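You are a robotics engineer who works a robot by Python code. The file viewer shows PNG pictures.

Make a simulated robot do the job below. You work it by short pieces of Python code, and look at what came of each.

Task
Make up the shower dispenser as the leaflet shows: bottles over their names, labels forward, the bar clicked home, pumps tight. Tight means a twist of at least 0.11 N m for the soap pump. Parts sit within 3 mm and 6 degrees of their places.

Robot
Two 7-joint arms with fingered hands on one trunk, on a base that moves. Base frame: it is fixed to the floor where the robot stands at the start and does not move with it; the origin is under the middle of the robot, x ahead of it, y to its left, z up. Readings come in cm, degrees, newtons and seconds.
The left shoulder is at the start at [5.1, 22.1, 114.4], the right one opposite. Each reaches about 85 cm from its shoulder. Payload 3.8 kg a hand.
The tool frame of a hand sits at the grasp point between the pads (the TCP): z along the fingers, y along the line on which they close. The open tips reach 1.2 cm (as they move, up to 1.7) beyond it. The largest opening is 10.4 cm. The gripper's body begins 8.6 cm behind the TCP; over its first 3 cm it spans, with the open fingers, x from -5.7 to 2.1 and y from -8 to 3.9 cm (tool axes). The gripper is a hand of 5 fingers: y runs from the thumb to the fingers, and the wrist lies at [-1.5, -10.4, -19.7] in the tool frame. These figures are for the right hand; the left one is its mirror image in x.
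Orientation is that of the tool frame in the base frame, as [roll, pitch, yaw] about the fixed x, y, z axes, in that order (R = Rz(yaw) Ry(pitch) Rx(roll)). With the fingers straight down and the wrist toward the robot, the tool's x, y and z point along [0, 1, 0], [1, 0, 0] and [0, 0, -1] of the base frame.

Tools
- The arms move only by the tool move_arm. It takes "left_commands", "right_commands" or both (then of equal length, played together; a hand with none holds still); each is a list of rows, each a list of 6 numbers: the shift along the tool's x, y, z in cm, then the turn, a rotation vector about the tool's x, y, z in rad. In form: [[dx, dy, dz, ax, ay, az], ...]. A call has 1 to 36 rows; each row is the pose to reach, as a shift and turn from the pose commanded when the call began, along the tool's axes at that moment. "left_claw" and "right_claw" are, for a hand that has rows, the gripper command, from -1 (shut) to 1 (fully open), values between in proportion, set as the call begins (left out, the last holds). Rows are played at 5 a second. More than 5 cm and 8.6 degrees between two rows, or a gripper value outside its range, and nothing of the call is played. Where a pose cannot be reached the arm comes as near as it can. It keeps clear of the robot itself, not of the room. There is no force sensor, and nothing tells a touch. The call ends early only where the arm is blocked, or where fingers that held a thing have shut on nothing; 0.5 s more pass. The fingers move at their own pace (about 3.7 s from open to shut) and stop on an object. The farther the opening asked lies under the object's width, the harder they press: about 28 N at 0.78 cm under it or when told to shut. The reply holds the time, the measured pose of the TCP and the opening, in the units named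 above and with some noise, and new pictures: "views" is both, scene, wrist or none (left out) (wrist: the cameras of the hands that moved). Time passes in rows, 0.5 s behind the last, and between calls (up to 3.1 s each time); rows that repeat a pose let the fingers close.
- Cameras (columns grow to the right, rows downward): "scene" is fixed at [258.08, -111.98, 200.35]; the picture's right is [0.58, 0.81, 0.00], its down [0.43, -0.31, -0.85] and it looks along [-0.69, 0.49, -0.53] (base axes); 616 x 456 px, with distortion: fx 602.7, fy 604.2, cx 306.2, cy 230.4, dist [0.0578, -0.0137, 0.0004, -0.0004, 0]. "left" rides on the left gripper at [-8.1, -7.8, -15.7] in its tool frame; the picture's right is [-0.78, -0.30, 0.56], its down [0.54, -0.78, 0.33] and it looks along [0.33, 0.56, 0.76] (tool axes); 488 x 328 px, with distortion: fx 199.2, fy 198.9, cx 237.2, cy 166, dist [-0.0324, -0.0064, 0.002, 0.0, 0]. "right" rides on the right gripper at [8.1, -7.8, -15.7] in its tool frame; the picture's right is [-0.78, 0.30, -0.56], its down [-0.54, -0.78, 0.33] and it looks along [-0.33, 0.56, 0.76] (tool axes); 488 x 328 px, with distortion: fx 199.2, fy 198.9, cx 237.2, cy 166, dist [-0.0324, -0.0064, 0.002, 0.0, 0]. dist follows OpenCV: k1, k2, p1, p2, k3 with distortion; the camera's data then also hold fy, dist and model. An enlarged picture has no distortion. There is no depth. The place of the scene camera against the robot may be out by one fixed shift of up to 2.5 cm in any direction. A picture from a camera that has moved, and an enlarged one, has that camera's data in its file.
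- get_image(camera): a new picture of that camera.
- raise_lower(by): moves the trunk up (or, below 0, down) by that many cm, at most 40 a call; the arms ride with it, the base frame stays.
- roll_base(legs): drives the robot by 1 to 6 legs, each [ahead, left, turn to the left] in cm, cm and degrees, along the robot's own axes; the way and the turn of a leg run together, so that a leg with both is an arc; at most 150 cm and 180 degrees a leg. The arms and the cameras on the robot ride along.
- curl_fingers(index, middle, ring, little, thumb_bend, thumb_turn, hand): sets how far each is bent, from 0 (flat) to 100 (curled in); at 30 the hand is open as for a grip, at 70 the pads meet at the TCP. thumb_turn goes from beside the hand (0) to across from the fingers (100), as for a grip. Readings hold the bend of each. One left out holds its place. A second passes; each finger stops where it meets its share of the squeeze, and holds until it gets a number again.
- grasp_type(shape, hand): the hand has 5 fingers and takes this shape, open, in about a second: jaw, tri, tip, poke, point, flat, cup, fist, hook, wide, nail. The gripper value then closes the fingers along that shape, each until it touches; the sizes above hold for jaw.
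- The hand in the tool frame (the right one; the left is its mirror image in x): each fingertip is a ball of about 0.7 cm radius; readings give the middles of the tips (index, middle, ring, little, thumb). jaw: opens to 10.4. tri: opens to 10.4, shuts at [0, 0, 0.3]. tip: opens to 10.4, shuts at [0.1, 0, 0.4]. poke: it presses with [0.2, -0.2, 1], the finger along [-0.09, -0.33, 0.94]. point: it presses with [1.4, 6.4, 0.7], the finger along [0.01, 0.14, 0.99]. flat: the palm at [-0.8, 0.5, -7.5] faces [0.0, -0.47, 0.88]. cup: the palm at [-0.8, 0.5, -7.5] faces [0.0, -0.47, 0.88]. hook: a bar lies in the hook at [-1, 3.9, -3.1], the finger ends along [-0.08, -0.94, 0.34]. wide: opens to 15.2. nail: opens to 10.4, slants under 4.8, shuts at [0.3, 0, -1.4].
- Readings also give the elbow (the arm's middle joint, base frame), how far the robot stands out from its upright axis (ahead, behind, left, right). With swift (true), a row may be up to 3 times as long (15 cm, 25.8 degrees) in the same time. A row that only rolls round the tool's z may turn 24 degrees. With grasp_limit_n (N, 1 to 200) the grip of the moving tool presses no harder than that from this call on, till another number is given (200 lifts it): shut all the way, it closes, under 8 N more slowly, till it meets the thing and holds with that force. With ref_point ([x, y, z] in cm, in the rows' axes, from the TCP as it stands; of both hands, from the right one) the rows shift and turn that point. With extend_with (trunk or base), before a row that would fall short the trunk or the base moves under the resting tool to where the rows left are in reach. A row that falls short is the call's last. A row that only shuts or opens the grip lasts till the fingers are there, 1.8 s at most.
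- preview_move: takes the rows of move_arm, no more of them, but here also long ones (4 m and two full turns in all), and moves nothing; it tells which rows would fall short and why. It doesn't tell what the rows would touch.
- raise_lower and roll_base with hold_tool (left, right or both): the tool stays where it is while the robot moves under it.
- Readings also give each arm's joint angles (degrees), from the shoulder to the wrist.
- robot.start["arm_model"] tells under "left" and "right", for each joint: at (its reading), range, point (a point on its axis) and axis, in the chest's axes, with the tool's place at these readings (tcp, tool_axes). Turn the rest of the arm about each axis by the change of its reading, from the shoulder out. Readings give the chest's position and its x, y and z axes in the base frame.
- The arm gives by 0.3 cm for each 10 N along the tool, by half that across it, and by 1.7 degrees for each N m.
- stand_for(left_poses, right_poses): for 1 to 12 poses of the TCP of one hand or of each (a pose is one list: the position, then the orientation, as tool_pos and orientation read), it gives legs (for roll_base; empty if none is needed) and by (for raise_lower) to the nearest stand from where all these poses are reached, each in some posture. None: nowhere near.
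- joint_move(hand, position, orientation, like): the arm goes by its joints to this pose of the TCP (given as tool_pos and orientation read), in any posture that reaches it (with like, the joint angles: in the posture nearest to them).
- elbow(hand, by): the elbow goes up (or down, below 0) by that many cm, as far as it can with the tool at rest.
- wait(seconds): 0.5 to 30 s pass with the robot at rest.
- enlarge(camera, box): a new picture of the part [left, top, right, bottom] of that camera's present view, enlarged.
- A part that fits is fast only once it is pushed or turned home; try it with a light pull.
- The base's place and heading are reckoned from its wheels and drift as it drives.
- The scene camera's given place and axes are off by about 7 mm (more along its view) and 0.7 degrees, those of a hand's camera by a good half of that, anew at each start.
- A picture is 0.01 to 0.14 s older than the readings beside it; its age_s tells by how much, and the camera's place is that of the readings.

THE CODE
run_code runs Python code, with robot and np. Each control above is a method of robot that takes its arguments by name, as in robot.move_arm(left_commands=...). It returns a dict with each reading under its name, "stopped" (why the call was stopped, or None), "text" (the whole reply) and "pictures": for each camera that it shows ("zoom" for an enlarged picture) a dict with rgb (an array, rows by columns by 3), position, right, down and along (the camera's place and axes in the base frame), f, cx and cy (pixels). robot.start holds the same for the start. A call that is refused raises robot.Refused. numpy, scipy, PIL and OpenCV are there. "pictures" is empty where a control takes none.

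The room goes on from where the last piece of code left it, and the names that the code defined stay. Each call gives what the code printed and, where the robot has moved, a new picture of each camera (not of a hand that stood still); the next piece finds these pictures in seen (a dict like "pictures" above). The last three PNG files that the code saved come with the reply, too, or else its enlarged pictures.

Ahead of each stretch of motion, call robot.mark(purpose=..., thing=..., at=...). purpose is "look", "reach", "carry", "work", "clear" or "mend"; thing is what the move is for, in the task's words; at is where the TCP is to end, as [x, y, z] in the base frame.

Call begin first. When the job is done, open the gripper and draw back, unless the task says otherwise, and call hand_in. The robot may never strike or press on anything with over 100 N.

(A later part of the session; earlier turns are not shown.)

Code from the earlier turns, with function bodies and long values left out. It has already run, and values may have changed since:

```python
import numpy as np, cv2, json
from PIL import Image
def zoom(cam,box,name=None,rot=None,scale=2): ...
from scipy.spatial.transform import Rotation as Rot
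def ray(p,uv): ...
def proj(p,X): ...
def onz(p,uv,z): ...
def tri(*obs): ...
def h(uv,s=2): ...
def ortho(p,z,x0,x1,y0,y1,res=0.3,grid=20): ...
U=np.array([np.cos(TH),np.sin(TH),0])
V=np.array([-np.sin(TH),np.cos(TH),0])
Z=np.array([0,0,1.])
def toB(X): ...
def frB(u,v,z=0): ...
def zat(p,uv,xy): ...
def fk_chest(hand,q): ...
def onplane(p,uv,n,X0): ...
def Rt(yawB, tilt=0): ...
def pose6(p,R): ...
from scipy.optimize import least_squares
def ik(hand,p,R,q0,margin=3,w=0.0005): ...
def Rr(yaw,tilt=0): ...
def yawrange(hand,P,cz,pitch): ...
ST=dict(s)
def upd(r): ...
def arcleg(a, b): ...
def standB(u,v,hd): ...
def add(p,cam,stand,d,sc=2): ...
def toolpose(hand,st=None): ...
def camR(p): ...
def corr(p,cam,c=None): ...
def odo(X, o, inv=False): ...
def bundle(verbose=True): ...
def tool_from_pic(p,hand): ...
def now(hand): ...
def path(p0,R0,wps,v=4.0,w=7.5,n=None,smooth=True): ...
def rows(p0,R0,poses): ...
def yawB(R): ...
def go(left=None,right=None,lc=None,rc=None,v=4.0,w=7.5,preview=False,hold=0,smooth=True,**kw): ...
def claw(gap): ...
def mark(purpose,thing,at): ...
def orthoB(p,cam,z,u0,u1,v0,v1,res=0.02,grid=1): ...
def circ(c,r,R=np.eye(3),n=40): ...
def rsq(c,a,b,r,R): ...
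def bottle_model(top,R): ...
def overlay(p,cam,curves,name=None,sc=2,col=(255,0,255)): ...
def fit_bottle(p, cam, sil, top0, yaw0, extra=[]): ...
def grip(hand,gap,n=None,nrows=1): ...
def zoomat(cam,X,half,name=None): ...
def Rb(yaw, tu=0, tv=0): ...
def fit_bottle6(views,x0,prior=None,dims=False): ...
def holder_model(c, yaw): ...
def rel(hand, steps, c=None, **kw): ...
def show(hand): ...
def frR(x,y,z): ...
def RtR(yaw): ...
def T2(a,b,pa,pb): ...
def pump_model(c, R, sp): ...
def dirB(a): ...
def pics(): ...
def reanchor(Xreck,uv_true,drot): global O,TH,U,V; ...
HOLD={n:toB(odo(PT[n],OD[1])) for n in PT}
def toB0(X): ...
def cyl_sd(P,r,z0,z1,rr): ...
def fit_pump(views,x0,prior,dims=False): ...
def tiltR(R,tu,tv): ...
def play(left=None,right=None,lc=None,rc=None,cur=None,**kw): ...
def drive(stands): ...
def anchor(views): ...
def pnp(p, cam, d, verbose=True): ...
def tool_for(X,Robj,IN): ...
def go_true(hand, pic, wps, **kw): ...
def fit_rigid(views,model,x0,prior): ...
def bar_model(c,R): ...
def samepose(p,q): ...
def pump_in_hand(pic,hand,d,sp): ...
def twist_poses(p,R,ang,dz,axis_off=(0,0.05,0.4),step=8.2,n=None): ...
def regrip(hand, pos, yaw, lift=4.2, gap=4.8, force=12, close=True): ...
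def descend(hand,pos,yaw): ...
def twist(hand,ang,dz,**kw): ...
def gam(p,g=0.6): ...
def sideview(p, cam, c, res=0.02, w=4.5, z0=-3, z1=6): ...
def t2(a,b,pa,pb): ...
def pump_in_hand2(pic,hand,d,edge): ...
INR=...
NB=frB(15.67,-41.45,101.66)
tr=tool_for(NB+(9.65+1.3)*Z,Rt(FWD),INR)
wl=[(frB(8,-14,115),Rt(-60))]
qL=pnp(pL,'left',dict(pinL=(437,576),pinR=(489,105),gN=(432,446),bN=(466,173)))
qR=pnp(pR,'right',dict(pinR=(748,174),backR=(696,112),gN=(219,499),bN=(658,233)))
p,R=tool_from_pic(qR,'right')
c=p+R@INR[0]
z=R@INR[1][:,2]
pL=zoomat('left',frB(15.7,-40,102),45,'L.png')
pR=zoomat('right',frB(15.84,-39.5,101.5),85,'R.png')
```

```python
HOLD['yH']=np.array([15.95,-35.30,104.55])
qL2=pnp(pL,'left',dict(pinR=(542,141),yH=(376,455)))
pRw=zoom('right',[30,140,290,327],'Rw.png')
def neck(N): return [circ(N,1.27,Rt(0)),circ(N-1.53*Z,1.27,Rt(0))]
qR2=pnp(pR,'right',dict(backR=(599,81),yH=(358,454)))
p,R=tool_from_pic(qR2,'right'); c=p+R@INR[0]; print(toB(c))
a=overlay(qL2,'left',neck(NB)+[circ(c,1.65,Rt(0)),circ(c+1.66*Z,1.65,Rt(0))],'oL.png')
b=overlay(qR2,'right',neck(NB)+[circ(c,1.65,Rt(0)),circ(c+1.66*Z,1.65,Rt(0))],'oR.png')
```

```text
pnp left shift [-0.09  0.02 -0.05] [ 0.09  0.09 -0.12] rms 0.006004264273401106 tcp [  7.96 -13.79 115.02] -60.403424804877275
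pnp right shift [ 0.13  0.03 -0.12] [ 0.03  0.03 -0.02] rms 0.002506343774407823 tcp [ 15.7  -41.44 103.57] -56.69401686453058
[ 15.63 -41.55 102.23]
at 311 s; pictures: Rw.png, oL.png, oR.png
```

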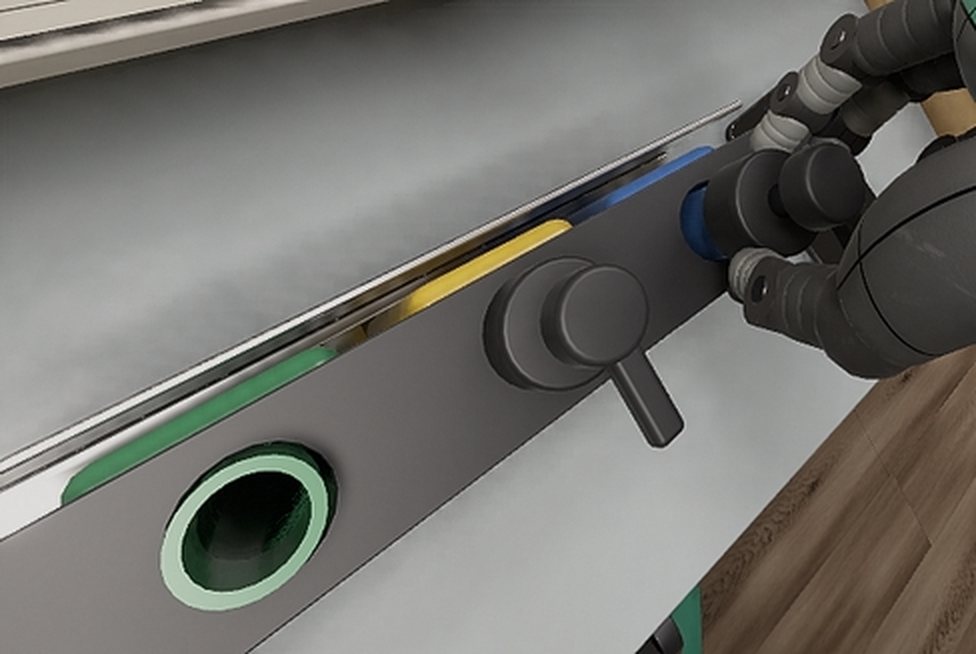

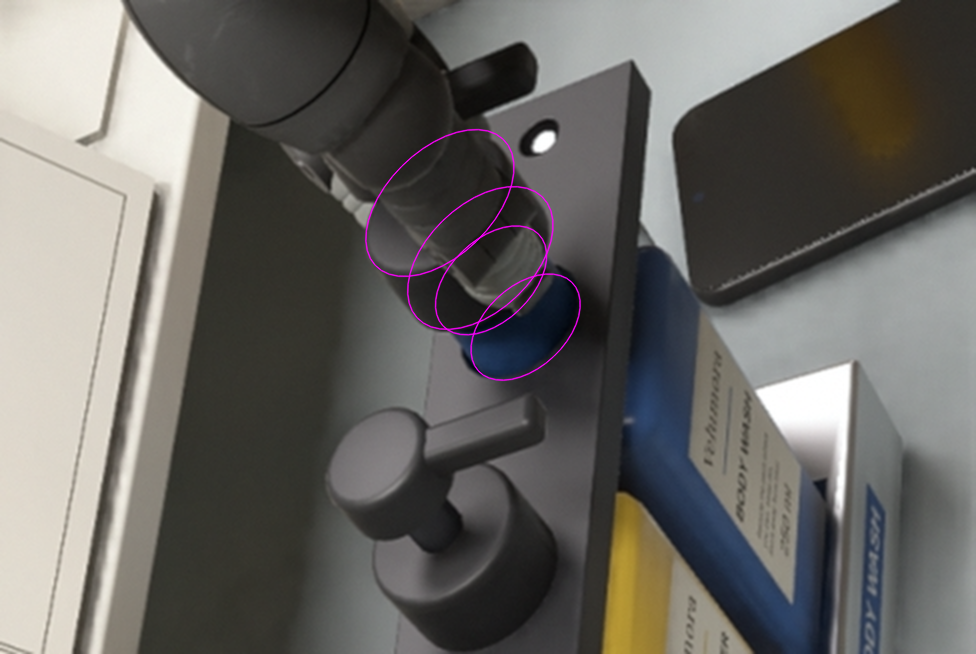

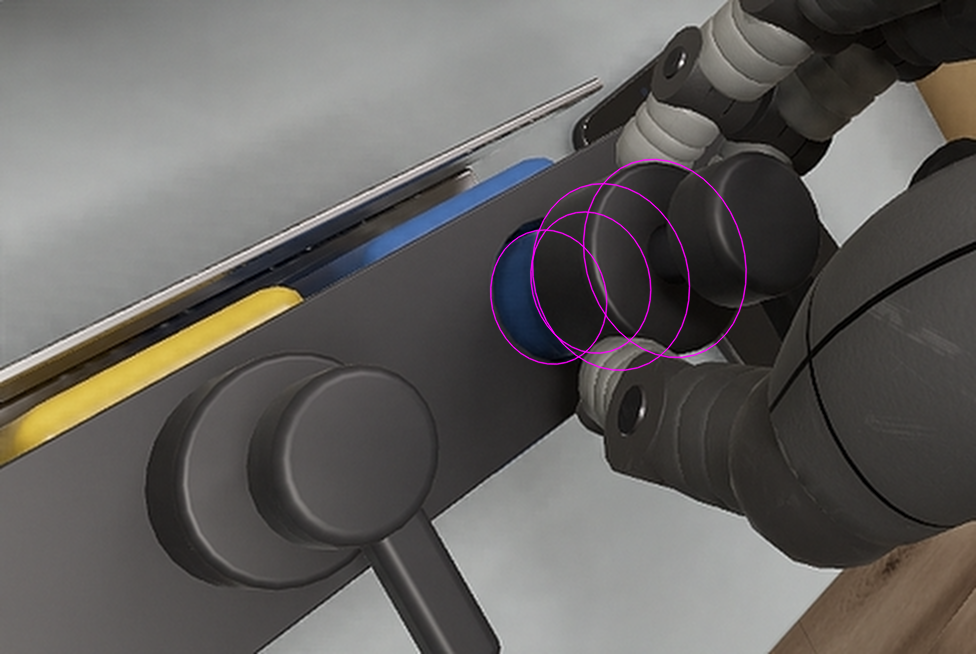

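```python
mark('carry','soap pump',frB(15.7,-41.4,102.1))
rel('right',[(0.07,0.08,-0.5),(0.07,0.08,-1.0),(0.07,0.08,-1.4),(0.07,0.08,-1.7)]); print(ST['right_fingertips'])
pL=zoomat('left',frB(15.7,-40,102),45,'L.png'); pR=zoomat('right',frB(15.84,-39.5,101.5),85,'R.png')
for ang in (-45,-60,-75):
    ps=twist_poses(*now('right'),ang,-0.1,axis_off=(-0.1,0,0.4)); print(ang,robot.preview_move(right_commands=rows(*now('right'),ps))['text'][:300])
```

```text
right B [ 15.71 -41.46 102.27] yaw -56.8 zax [-0.06 -0.7 ] | read [ 15.71 -41.56 102.38] -56.6 [-0.06 -0.64] gap 2.42 q [112.3, 15.5, -119.8, 100.2, 79.8, -90.9, 137.2] elb [ -2.12 -61.41 135.61]
[[0.79, 1.78, 0.46], [-0.9, 1.67, 0.45], [-2.51, -0.47, -6.46], [-3.74, -0.5, -7.06], [-0.06, -2.15, 0.27]]
-45 every row is in reach
right fingertips at the last pose, as now bent (base frame): [[75.9, -22.9, 101.6], [74.2, -22.9, 101.6], [72.5, -20.9, 108.5], [71.3, -20.9, 109.1], [74.7, -19.0, 101.7]]
-60 every row is in reach
right fingertips at the last pose, as now bent (base frame): [[75.4, -23.1, 101.6], [73.8, -22.6, 101.6], [72.6, -20.3, 108.5], [71.5, -20.0, 109.1], [75.3, -19.0, 101.7]]
-75 every row is in reach
right fingertips at the last pose, as now bent (base frame): [[74.9, -23.2, 101.6], [73.5, -22.3, 101.6], [73.0, -19.7, 108.5], [71.9, -19.1, 109.1], [75.8, -19.2, 101.7]]
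at 312 s; pictures: scene, right, L.png, R.png
```

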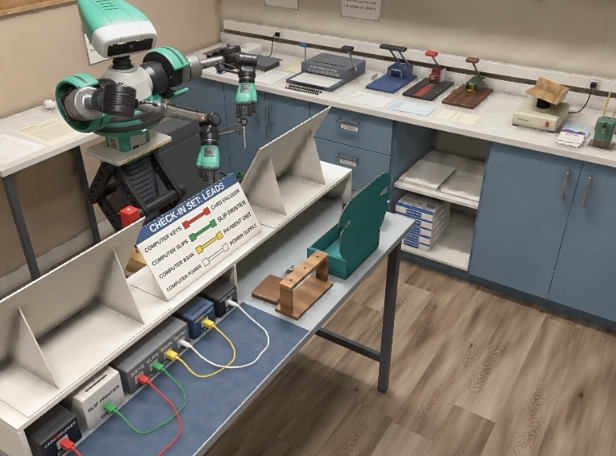

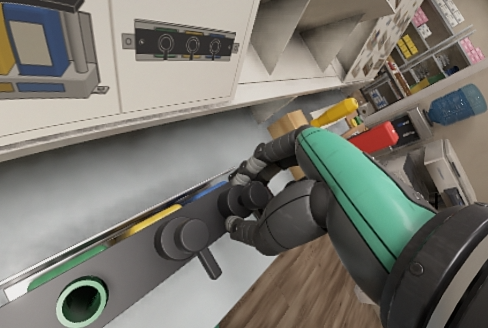

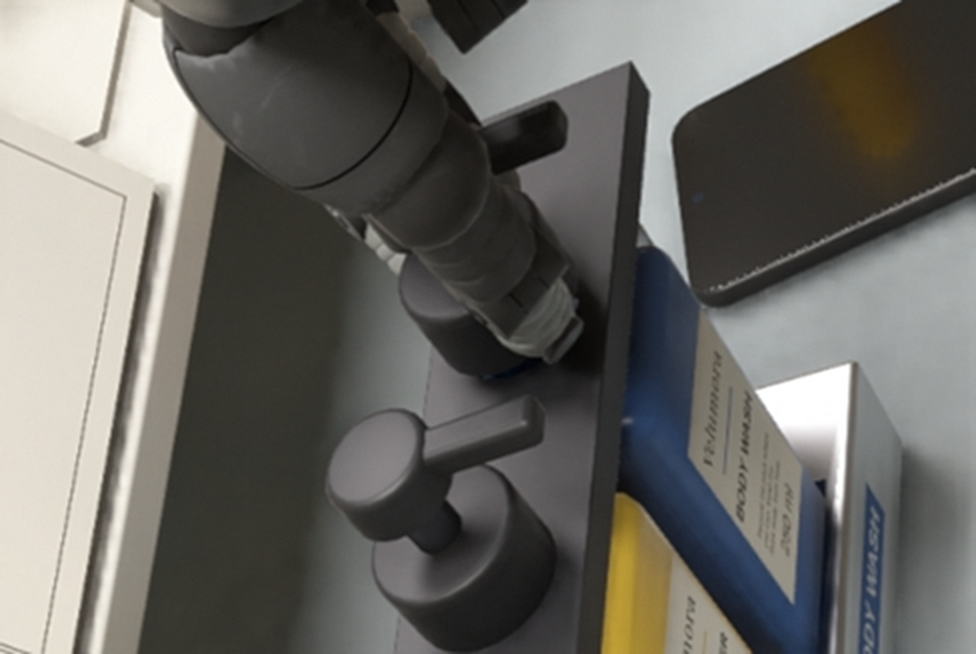

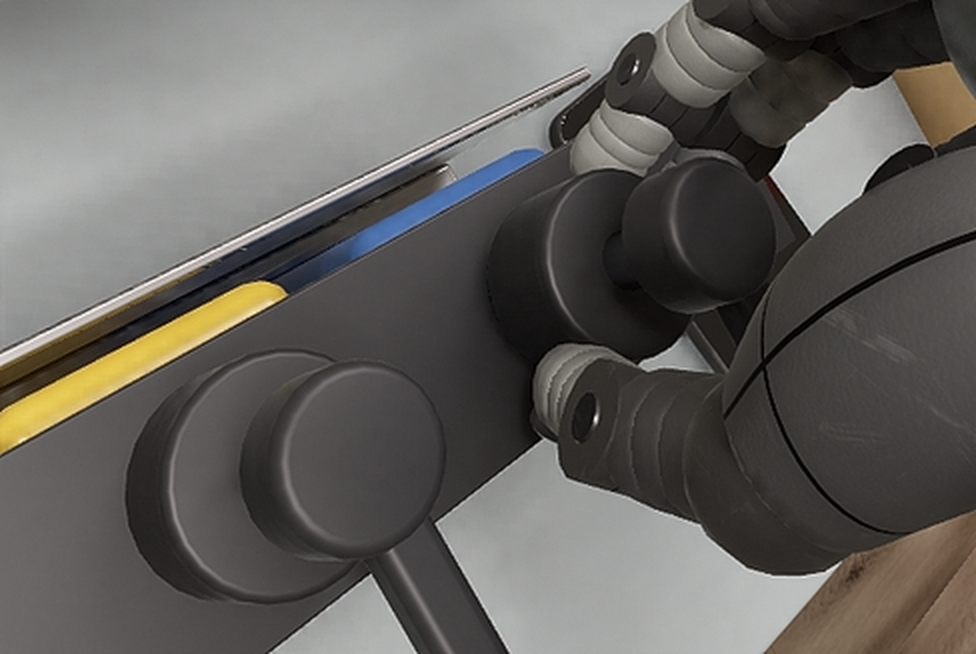

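```python
def twist2(hand,ang,dz,off=(0,-0.05,0.4),step=8.2,**kw):
    ps=twist_poses(*now(hand),ang,dz,axis_off=off,step=step)
    pv=robot.preview_move(**{hand+'_commands':rows(*now(hand),ps)})
    if 'every row' not in pv['text']: print(pv['text']); return
    mark('work','soap pump',ps[-1][0])
    r=play(**{hand:ps},**kw); print(ST[hand+'_fingertips'],ST['time_s']); return r
r=twist2('right',-52,-0.06,off=(-0.08,0,0.4))
pL=zoomat('left',frB(15.7,-40,102),45,'L.png'); pR=zoomat('right',frB(15.84,-39.5,101.5),85,'R.png')
p,R=now('right')
ps=[(p+4.4*Z,R)]+[(p+4.4*Z,Rt(y)) for y in np.linspace(-100,195,16)]+[(p,Rt(195))]
print(robot.preview_move(right_commands=rows(p,R,ps))['text'])
```

```text
right joints allow a turn about the tool's z of [20.0, -150.0]
right B [ 15.77 -41.51 102.1 ] yaw -108.8 zax [-0.67 -0.68] | read [ 15.7  -41.64 102.26] -108.7 [-0.76 -0.69] gap 2.41 q [103.5, 6.1, -115.4, 72.5, 102.0, -108.3, 168.1] elb [ -0.36 -56.57 131.37]
[[0.86, 1.65, 0.39], [-0.9, 1.67, 0.45], [-2.51, -0.47, -6.46], [-3.74, -0.5, -7.06], [-0.06, -2.15, 0.27]] 313.8
right hand would fall short: row 11, 12, 13, 14, 15, 16, 17, 18 (row 11: joint 3, 7 at its end (1 is at the shoulder); short by 0.2 cm and 147.0 degrees; another posture of the arm reaches the last pose; with extend_with the robot looks for a place from which the rows are in reach)
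right fingertips at the last pose, as now bent (base frame): [[73.9, -22.7, 101.6], [73.1, -21.2, 101.6], [74.0, -18.9, 108.5], [73.5, -17.8, 109.1], [76.8, -20.0, 101.7]]
at 314 s; pictures: scene, right, L.png, R.png
```

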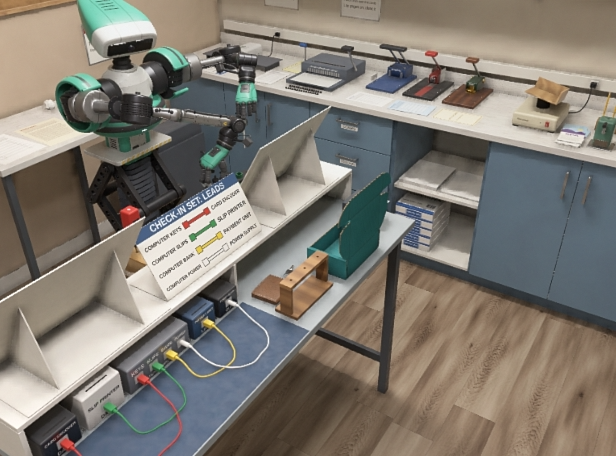

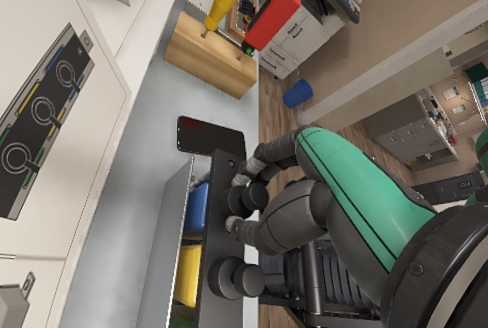

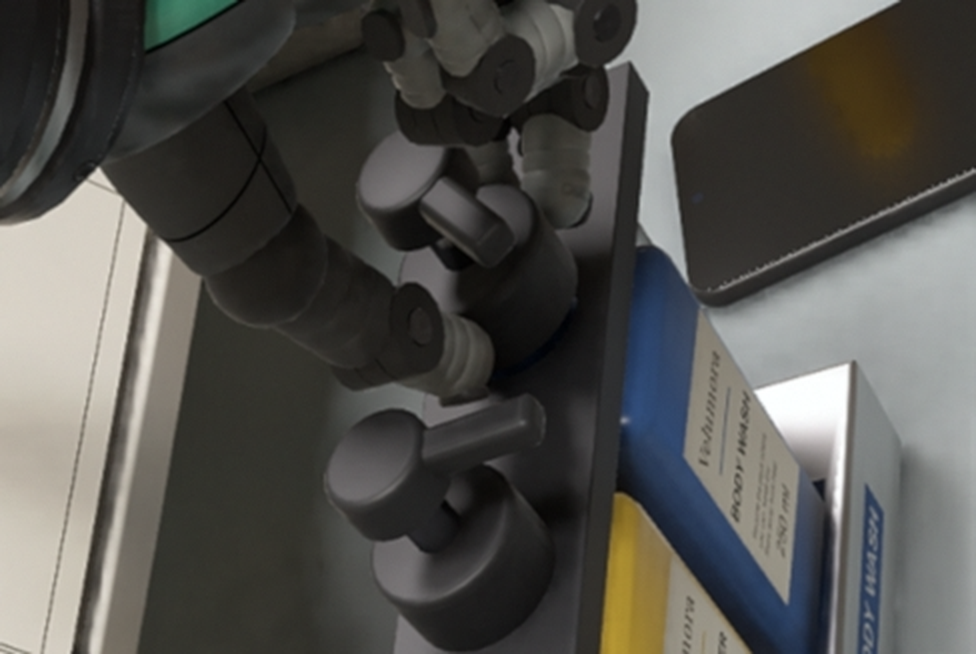

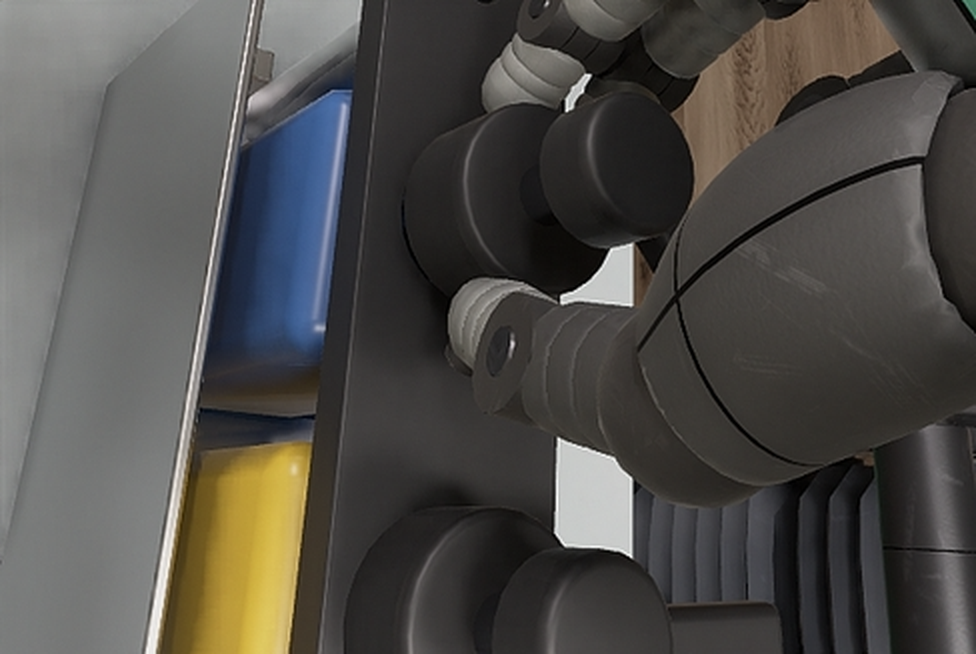

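```python
p,R=tool_from_pic(pR,'right')
for nm,px,x in (('IP disc',(499,352),0.75),('IP low',(497,416),0.75),('prox',(605,452),0.5),('mcp',(700,505),0.5)):
    X=onplane(corr(pR,'right'),h(px),R[:,0],p+x*R[:,0]); print(nm,R.T@(X-p))
for nm,px,x in (('IP disc',(421,321),-0.75),('IP back',(345,387),0),('prox',(275,330),0),('mcp',(215,305),0)):
    X=onplane(corr(pL,'left'),h(px),R[:,0],p+x*R[:,0]); print(nm,R.T@(X-p))
print('yellow head in tool',R.T@(frB(*HOLD['yH'])-p))
```

```text
IP disc [ 0.75 -3.31 -2.37]
IP low [ 0.75 -4.19 -2.82]
prox [ 0.5  -4.58 -4.87]
mcp [ 0.5  -5.12 -6.57]
IP disc [-0.75 -2.52 -1.84]
IP back [ 0.   -4.26 -2.32]
prox [ 0.   -4.54 -4.52]
mcp [ 0.   -5.09 -6.05]
yellow head in tool [-1.85 -5.9  -2.53]
at 314 s; pictures: none, as the robot has not moved
```

```python
pF=zoom('right',[200,110,350,211])
p,R=tool_from_pic(pF,'right'); q=corr(pF,'right')
def toolview(pic,hand,x,res=0.015):
    p,R=tool_from_pic(pic,hand); q=corr(pic,hand)
    A,B=np.meshgrid(np.arange(-8,2,res),np.arange(-2,8,res),indexing='ij')
    uv=proj(q,p+x*R[:,0]+B.ravel()[:,None]*R[:,1]+A.ravel()[:,None]*R[:,2])
    im=cv2.remap(gam(pic),uv[:,0].reshape(A.shape).astype('f4'),uv[:,1].reshape(A.shape).astype('f4'),cv2.INTER_CUBIC); ov=im.copy()
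    for k in range(10):
        r=int(k/res); cv2.line(ov,(0,r),(im.shape[1],r),(0,255,255),1); cv2.line(ov,(r,0),(r,im.shape[0]),(0,255,255),1)
        for I in (im,ov): cv2.putText(I,str(k-8),(2,r+12),0,0.45,(255,0,0),1); cv2.putText(I,str(k-2),(r+2,im.shape[0]-4),0,0.45,(255,0,0),1)
    return cv2.addWeighted(im,0.75,ov,0.25,0)
Image.fromarray(np.hstack([toolview(pF,'right',0.9),toolview(pF,'right',1.65)])).save('o.png')
```

```text
at 314 s; pictures: o.png
```

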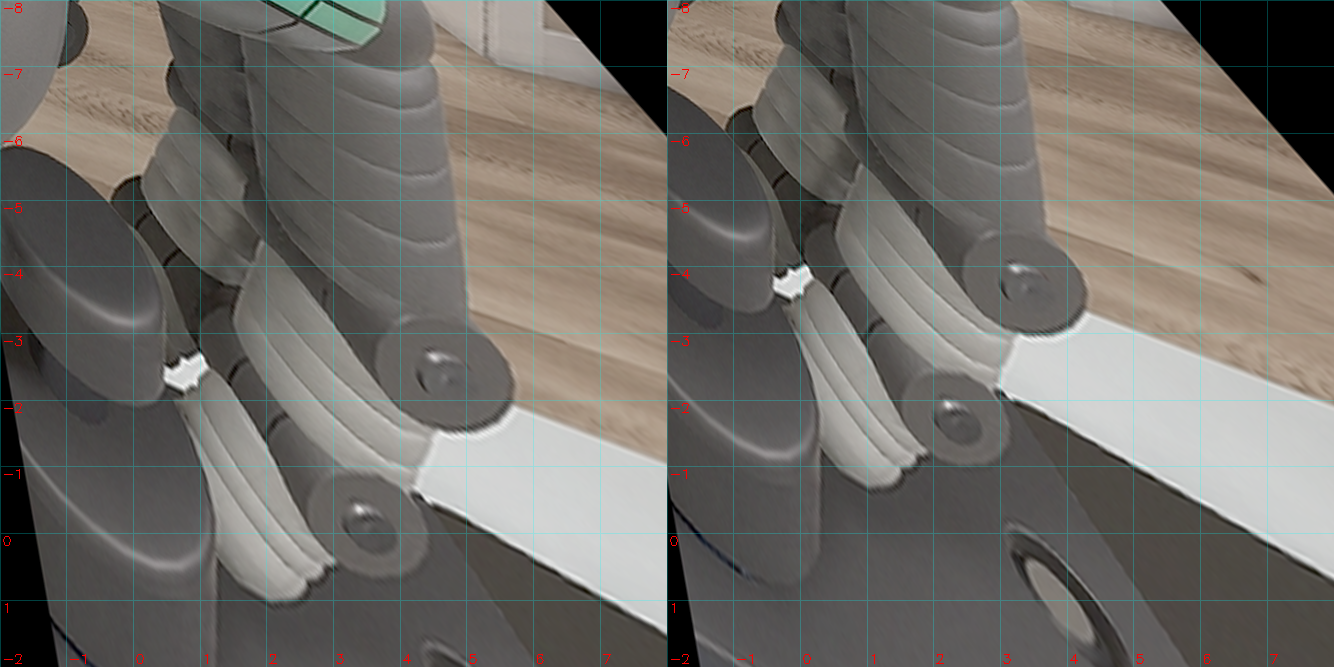

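```python
def rows(p0,R0,poses):
    out=[]; prev=np.zeros(3)
    for p,R in poses:
        rv=Rot.from_matrix(R0.T@R).as_rotvec(); n=np.linalg.norm(rv)
        if n>1e-6:
            alt=rv-2*np.pi*rv/n
            if np.linalg.norm(alt-prev)<np.linalg.norm(rv-prev): rv=alt
        prev=rv; out.append([float(x) for x in np.r_[R0.T@(p-p0),rv]])
    return out
def letgo(hand,gap=3.8,lift=4.6):
    p,R=now(hand); y0=yawB(R)
    return play(**{hand:[(p,R)]*3+[(p+0.7*Z,R),(p+2.5*Z,Rt(y0)),(p+lift*Z,Rt(y0))],hand[0]+'c':claw(gap)})
def rollback(hand,yaw,gap=4.7,preview=False):
    p,R=now(hand); y0=yawB(R); d=(yaw-y0)%360
    n=int(np.ceil(d/21))+1; wt=np.ones(n); wt[0]=wt[-1]=0.5
    cmd=[[0,0,0,0,0,float(-np.radians(d*t))] for t in np.cumsum(wt)/wt.sum()]
    pv=robot.preview_move(**{hand+'_commands':cmd})
    if preview or 'every row' not in pv['text']: print(pv['text']); return
    r=upd(robot.move_arm(**{hand+'_commands':cmd,hand+'_claw':claw(gap)})); show(hand); return r
mark('work','soap pump',frB(15.72,-41.45,102.15))
r=letgo('right')
if not r['stopped']: r=rollback('right',50)
pL=zoomat('left',frB(15.7,-40,102),45,'L.png'); pR=zoomat('right',frB(15.84,-39.5,101.5),85,'R.png')
```

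```text
right joints allow a turn about the tool's z of [20.0, -330.0]
right B [ 15.84 -41.67 106.46] yaw -108.6 zax [ 0.27 -0.15] | read [ 15.77 -41.64 106.6 ] -108.7 [ 0.16 -0.16] gap 3.84 q [109.8, 7.1, -116.0, 74.9, 106.3, -109.3, 167.6] elb [ -1.06 -57.05 134.84]
right B [ 15.58 -41.48 106.57] yaw 50.0 zax [0.12 0.45] | read [ 15.79 -41.69 106.64] 50.1 [0.13 0.15] gap 4.65 q [117.2, 47.2, -120.2, 111.7, 95.1, -36.9, 11.2] elb [ -9.61 -75.47 134.67]
at 319 s; pictures: scene, right, L.png, R.png
```

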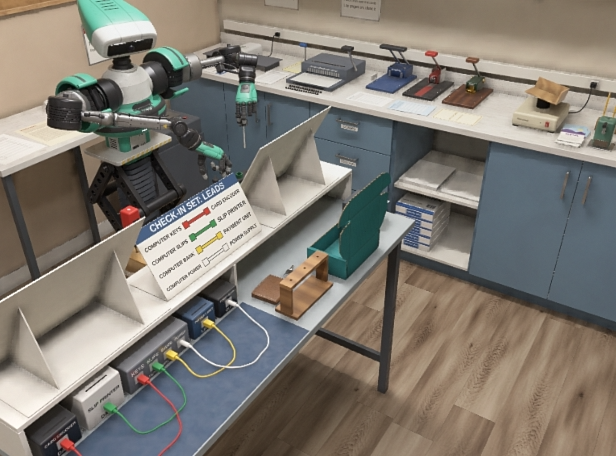

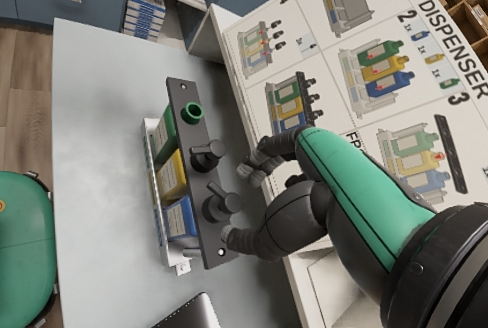

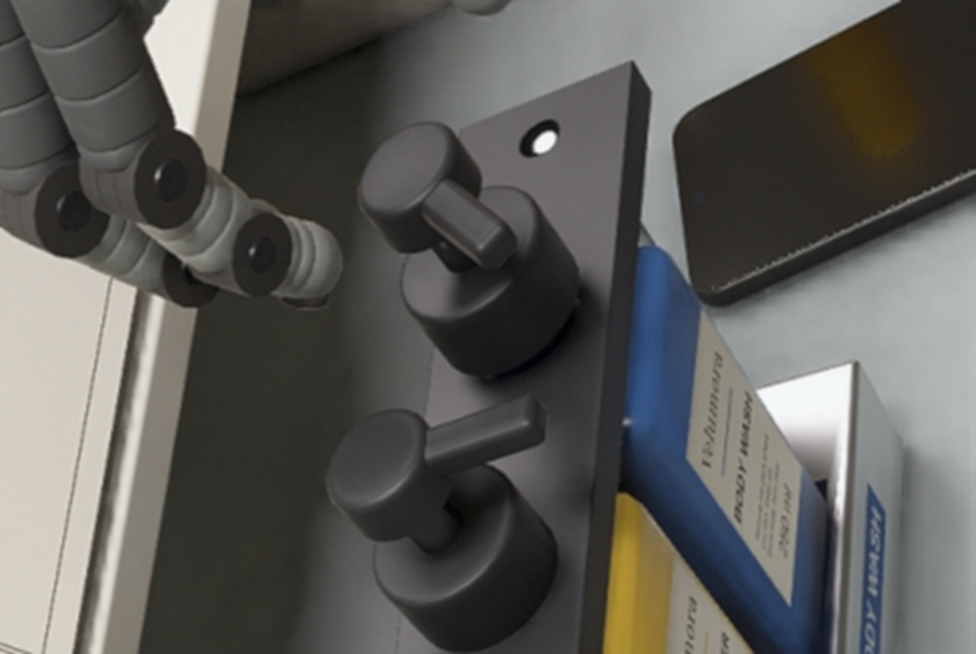

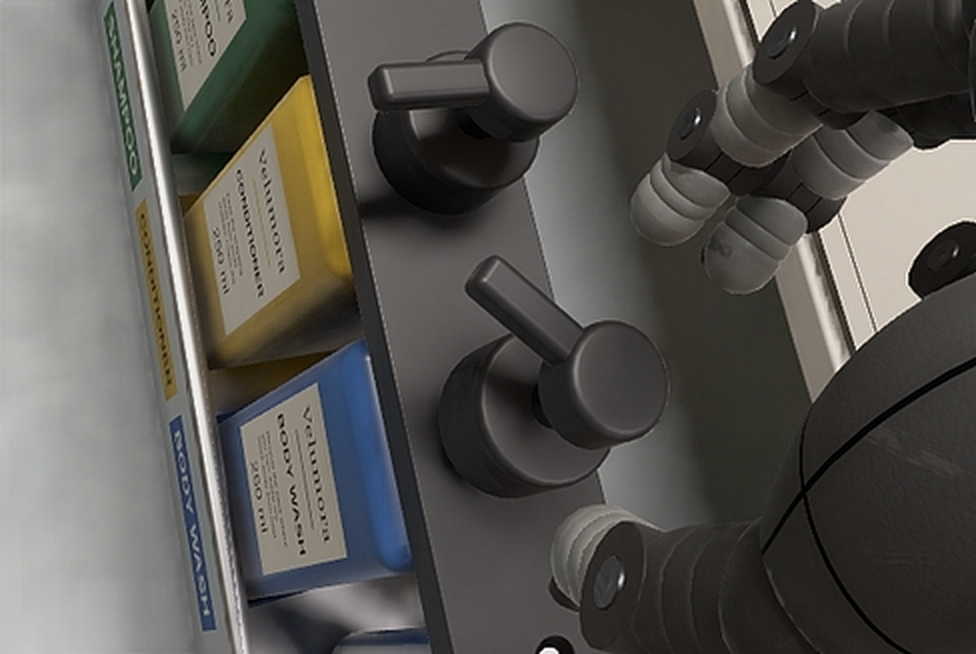

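```python
qL2=pnp(pL,'left',dict(pinR=(543,141),yH=(376,456)))
qR2=pnp(pR,'right',dict(pinR=(552,652),yH=(532,75)))
print('blue head',t2((622,381),(407,167),qR2,qL2))
a=toB(onz(corr(qR2,'right'),h((484,272)),105.0))-toB(onz(corr(qR2,'right'),h((575,340)),105.0)); print('spout',np.degrees(np.arctan2(a[1],a[0])))
p,R=tool_from_pic(qR2,'right')
for nm,a,b in (('PIP',(780,42),(170,180)),('DIP',(690,125),(260,253))):
    X,e=T2(a,b,qR2,qL2); print(nm,R.T@(X-p),e)
```

```text
pnp left shift [-0.08 -0.02 -0.08] [ 0.12  0.07 -0.07] rms 0.005080043505613265 tcp [  7.95 -13.83 115.  ] -60.34716372382778
pnp right shift [-0.58 -0.21  0.2 ] [ 0.01  0.09 -0.13] rms 0.011215113890361368 tcp [ 15.   -41.69 106.77] 49.8984345485709
blue head (array([ 15.78, -41.61, 104.91]), [0.03, 0.03])
spout 134.3596690384784
PIP [ 1.45  4.6  -3.42] [0.03, 0.03]
DIP [ 1.24  4.18 -0.91] [0.01, 0.01]
at 319 s; pictures: none, as the robot has not moved
```

```python
pRw=zoom('right',[60,70,360,290],'Rw.png')
pLw=zoom('left',[170,20,310,114])
cur=[]
for qq in (qR2,pR):
    p,R=tool_from_pic(qq,'right'); cur.append([(p+R@np.array(ST['right_fingertips'][i]))[None] for i in (0,1,4)])
im=overlay(samepose(pLw,qL2),'left',cur[0]); im2=overlay(samepose(pLw,qL2),'left',cur[1],col=(0,255,0))
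Image.fromarray(((im.astype(int)+im2)//2).astype('u1')).save('o.png')
```

```text
at 319 s; pictures: Rw.png, o.png
```

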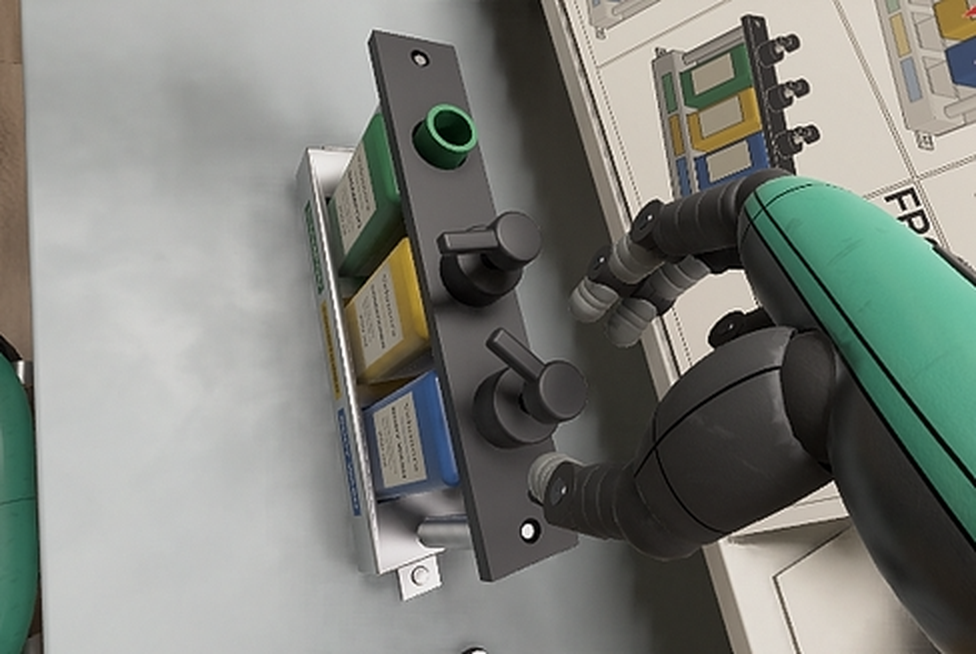

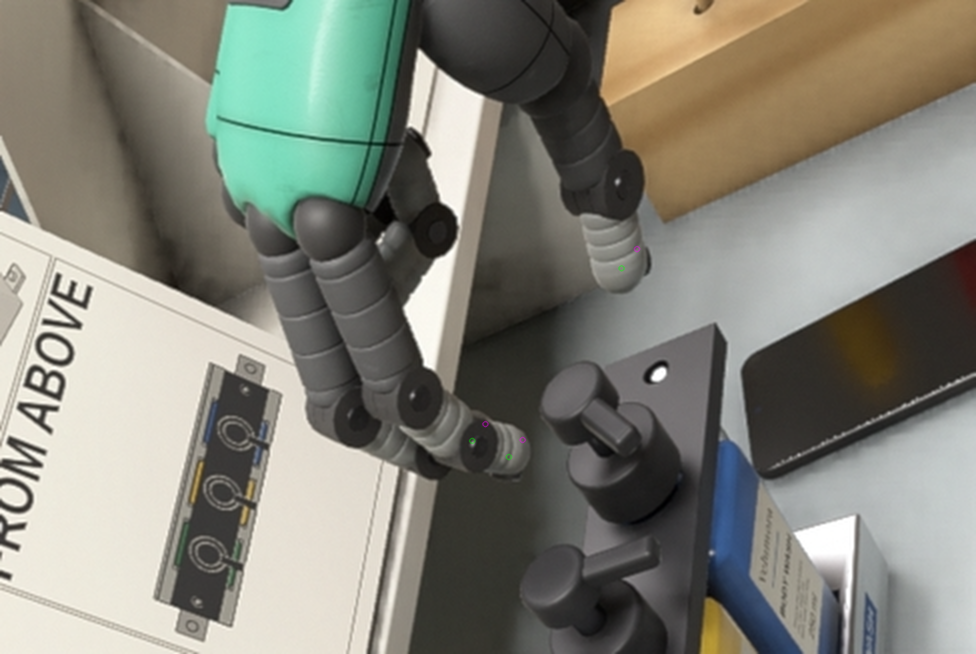

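```python
def close(hand,n=12,rows_=5):
    r=upd(robot.move_arm(**{hand+'_commands':[[0.]*6]*rows_,hand+'_claw':-1.0},grasp_limit_n=n)); show(hand); print(ST[hand+'_fingertips']); return r
CB=(15.74,-41.48)
mark('work','soap pump',frB(*CB,102.15))
descend('right',frB(*CB,102.15),50)
pL=zoomat('left',frB(15.7,-40,102),45,'L0.png')
close('right')
pL=zoomat('left',frB(15.7,-40,102),45,'L.png'); pR=zoomat('right',frB(15.84,-39.5,101.5),85,'R.png')
```

```text
right joints allow a turn about the tool's z of [0.0, -170.0]
right B [ 15.79 -41.65 102.04] yaw 50.1 zax [-0.09 -0.38] | read [ 15.94 -41.71 102.2 ] 50.1 [-0.1  -0.44] gap 4.65 q [114.2, 45.1, -123.9, 110.4, 89.9, -32.2, 13.8] elb [ -8.39 -74.97 133.65]
right B [ 15.91 -41.66 102.18] yaw 50.1 zax [-0.01 -0.31] | read [ 15.96 -41.7  102.15] 50.1 [-0.19 -0.23] gap 2.45 q [114.1, 45.1, -123.9, 110.4, 89.8, -32.1, 13.9] elb [ -8.56 -74.91 133.77]
[[0.77, 2.02, 0.37], [-0.85, 1.7, 0.31], [-2.58, -0.48, -6.47], [-3.7, -0.68, -6.96], [0.0, -1.95, 0.29]]
at 323 s; pictures: scene, right, L0.png, L.png, R.png
```

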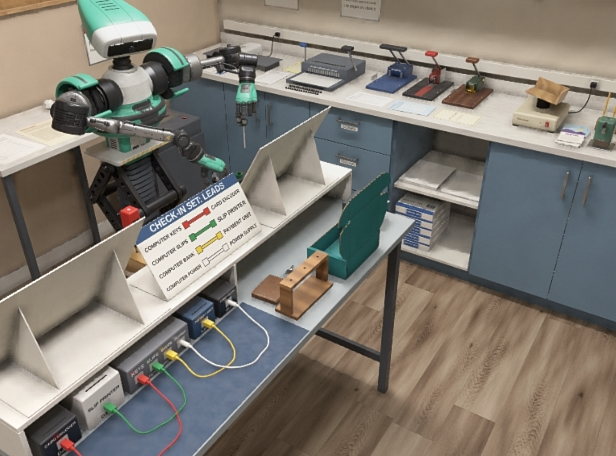

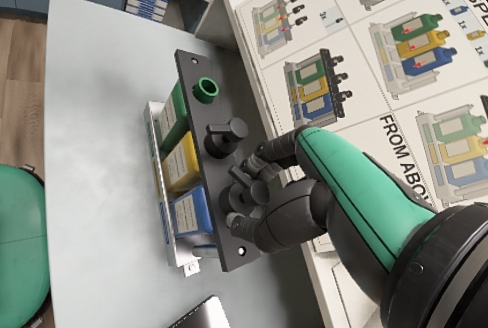

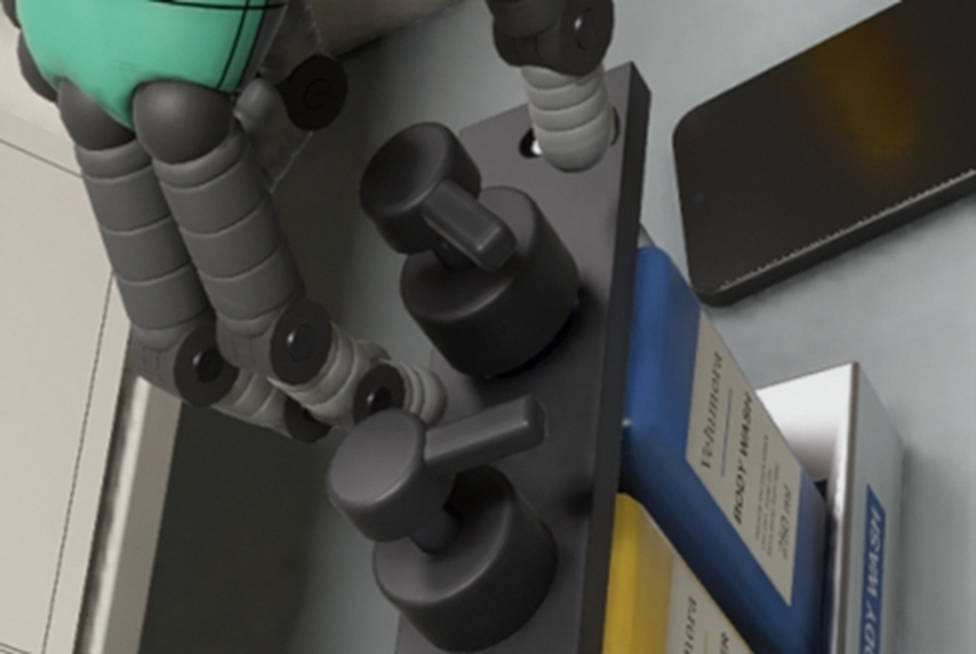

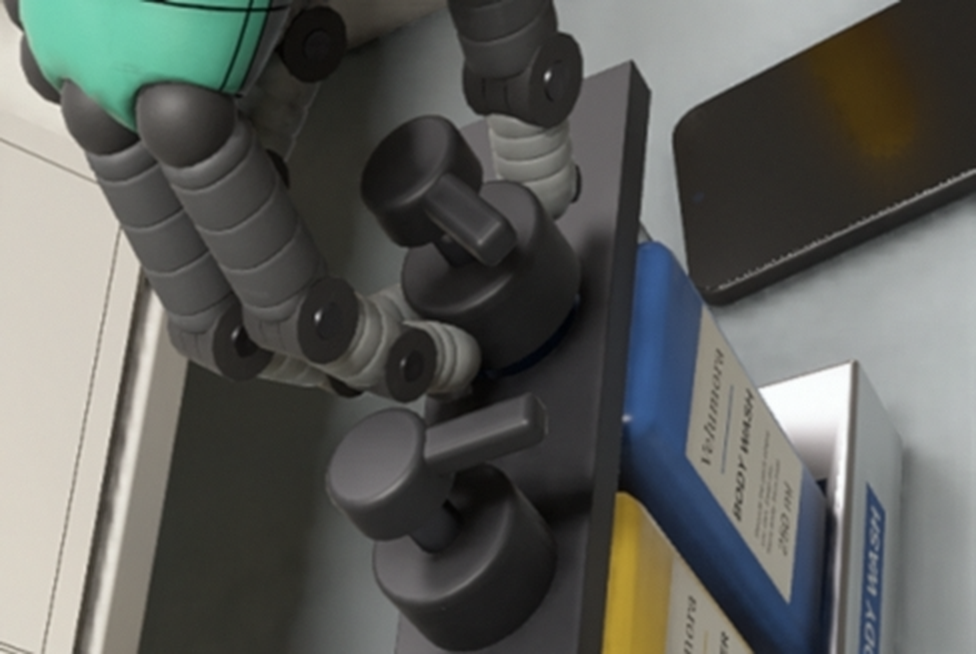

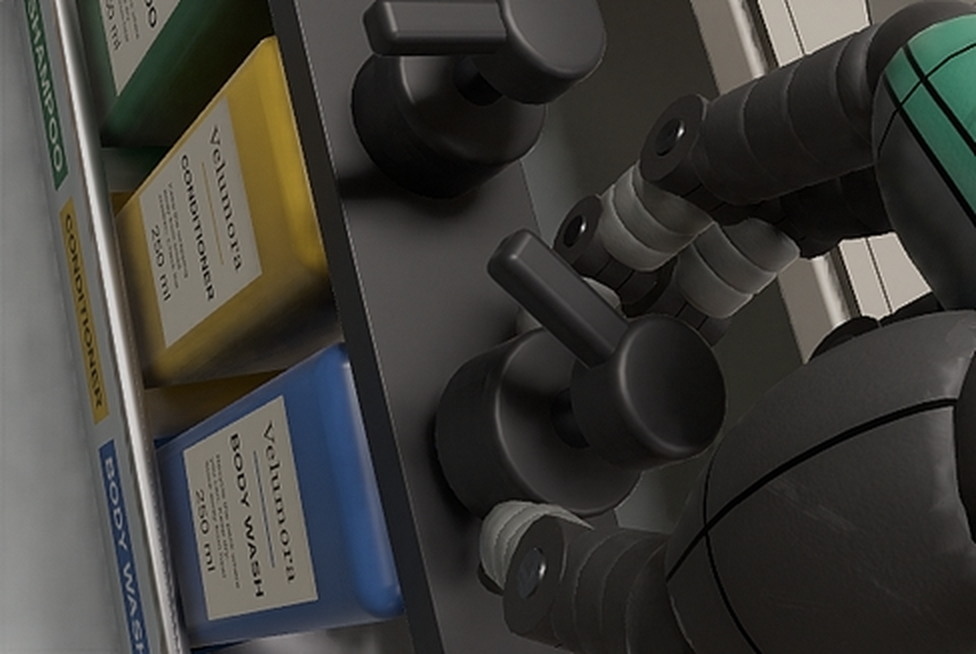

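```python
def tipcentre(hand):
    t=np.array(ST[hand+'_fingertips'])[[0,1,4],:2]
    so=least_squares(lambda c: np.r_[np.linalg.norm(t-c,axis=1)-2.02,0.35*c[0]],[0,0]); return so.x
c=tipcentre('right'); print(c)
r=twist2('right',-158,-0.25,off=(c[0],c[1],0.4))
pL=zoomat('left',frB(15.7,-40,102),45,'L.png'); pR=zoomat('right',frB(15.84,-39.5,101.5),85,'R.png')
```

```text
[0.24 0.05]
right joints allow a turn about the tool's z of [20.0, -150.0]
right B [ 15.66 -41.18 102.  ] yaw -108.1 zax [-0.04  0.2 ] | read [ 15.66 -41.28 102.04] -108.2 [-0.22  0.28] gap 2.45 q [103.0, 7.1, -113.9, 74.2, 100.6, -108.0, 169.0] elb [ -0.42 -57.17 131.38]
[[0.74, 1.92, 0.36], [-0.85, 1.7, 0.31], [-2.58, -0.48, -6.47], [-3.68, -0.62, -7.06], [-0.03, -1.9, 0.12]] 327.2
at 327 s; pictures: scene, right, L.png, R.png
```

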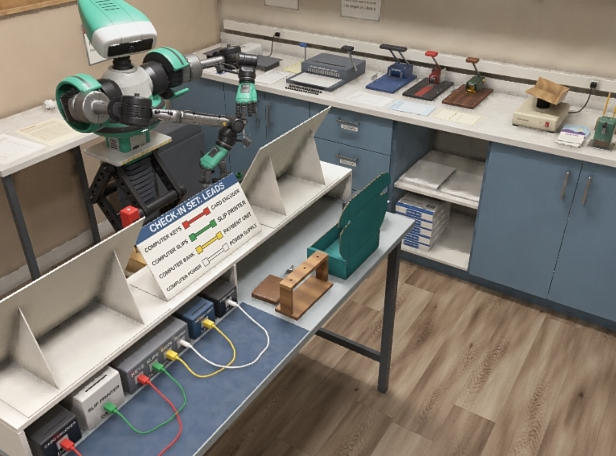

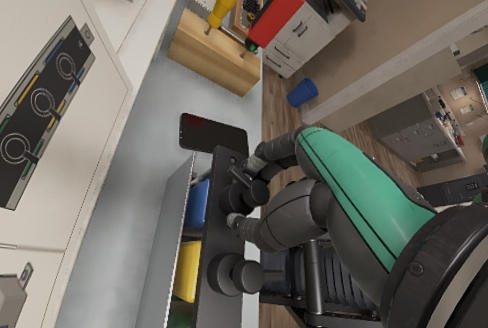

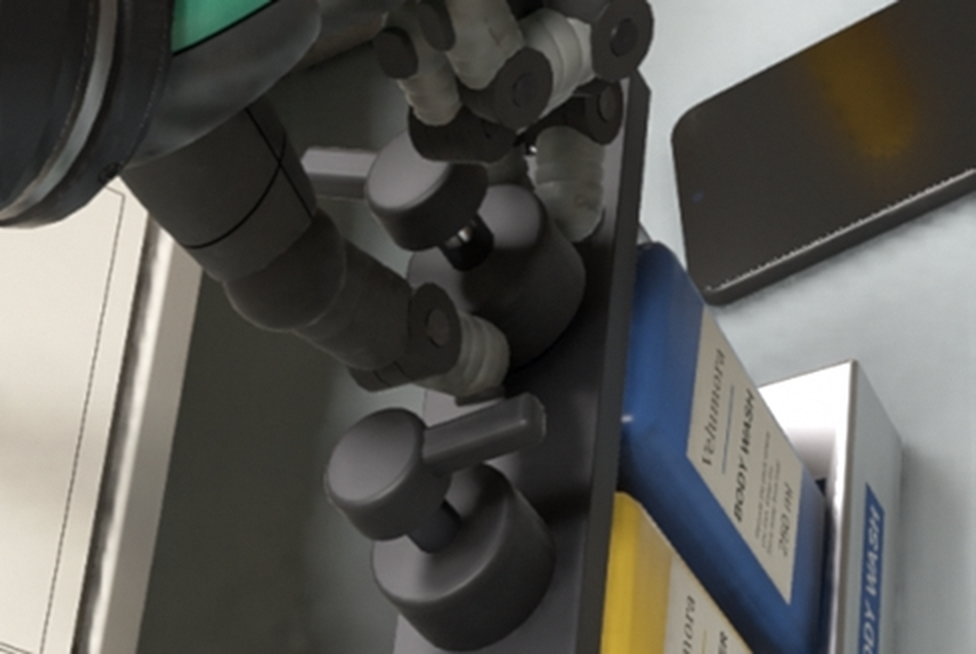

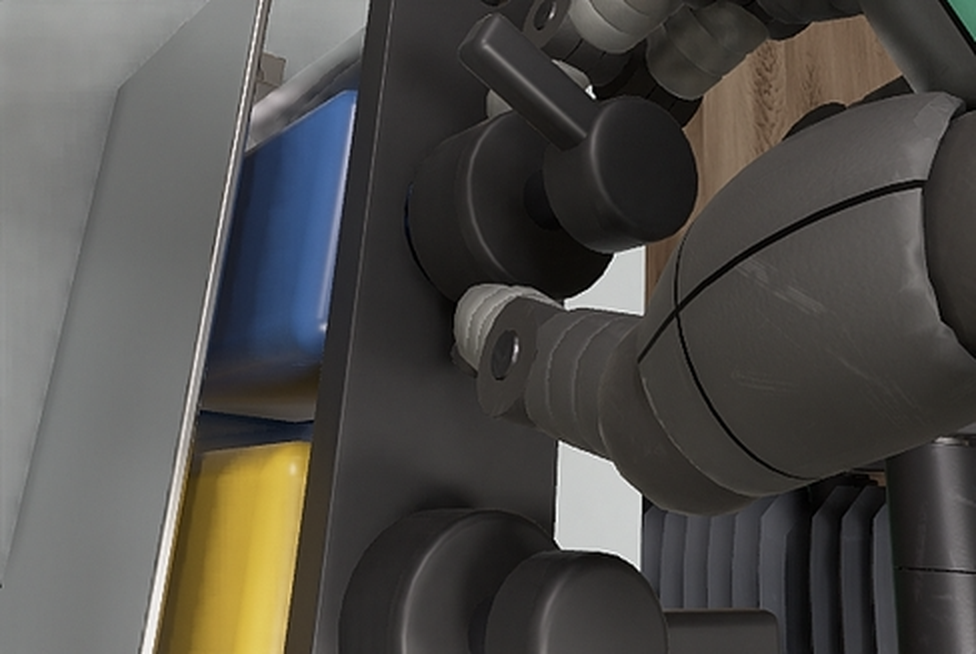

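```python
def letgo(hand,C,gap=3.8,lift=4.6):
    p,R=now(hand); y0=yawB(R); c=frB(C[0],C[1],p[2])
    return play(**{hand:[(p,R),((p+c)/2,R),(c,R),(c+0.7*Z,R),(c+2.5*Z,Rt(y0)),(c+lift*Z,Rt(y0))],hand[0]+'c':claw(gap)})
mark('work','soap pump',frB(*CB,102.0))
r=letgo('right',(15.72,-41.48))
rollback('right',195,preview=True)
```

```text
right joints allow a turn about the tool's z of [10.0, -330.0]
right B [ 15.74 -41.59 106.6 ] yaw -108.1 zax [-0.16  0.27] | read [ 15.67 -41.78 106.56] -108.0 [-0.29  0.41] gap 3.94 q [109.6, 7.5, -115.2, 75.4, 105.7, -109.5, 167.1] elb [ -1.09 -57.5  134.89]
every row is in reach
right fingertips at the last pose, as now bent (base frame): [[73.0, -23.3, 106.2], [72.2, -21.9, 106.2], [74.2, -18.8, 112.1], [73.7, -17.8, 112.8], [77.2, -19.9, 106.2]]
at 330 s; pictures: scene, right
```

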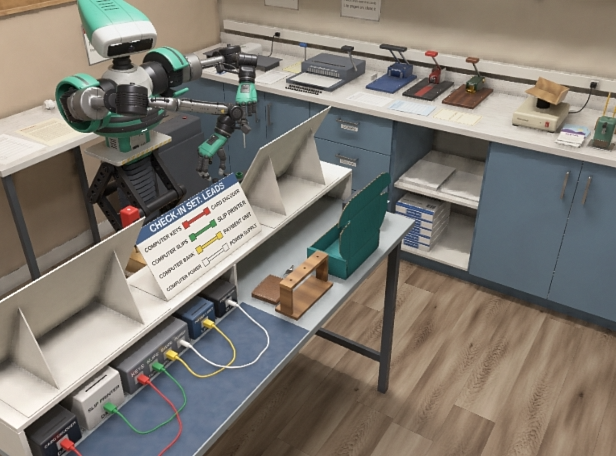

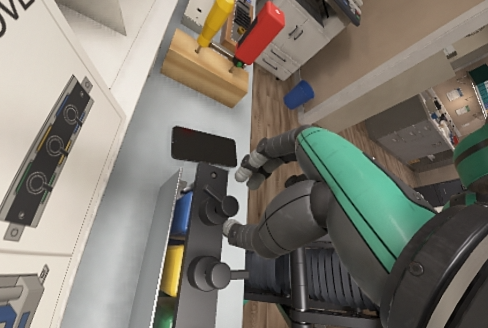

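```python
r=rollback('right',193)
pL=zoomat('left',frB(15.7,-40,102),45,'L.png'); pR=zoomat('right',frB(15.84,-39.5,101.5),85,'R.png')
```

```text
right B [ 15.56 -41.66 106.45] yaw -167.1 zax [-0.3   0.09] | read [ 15.64 -41.71 106.52] -166.9 [-0.24  0.15] gap 4.67 q [97.5, 9.7, -102.3, 55.4, 121.0, -115.5, -146.1] elb [ -0.46 -58.35 129.43]
at 334 s; pictures: scene, right, L.png, R.png
```

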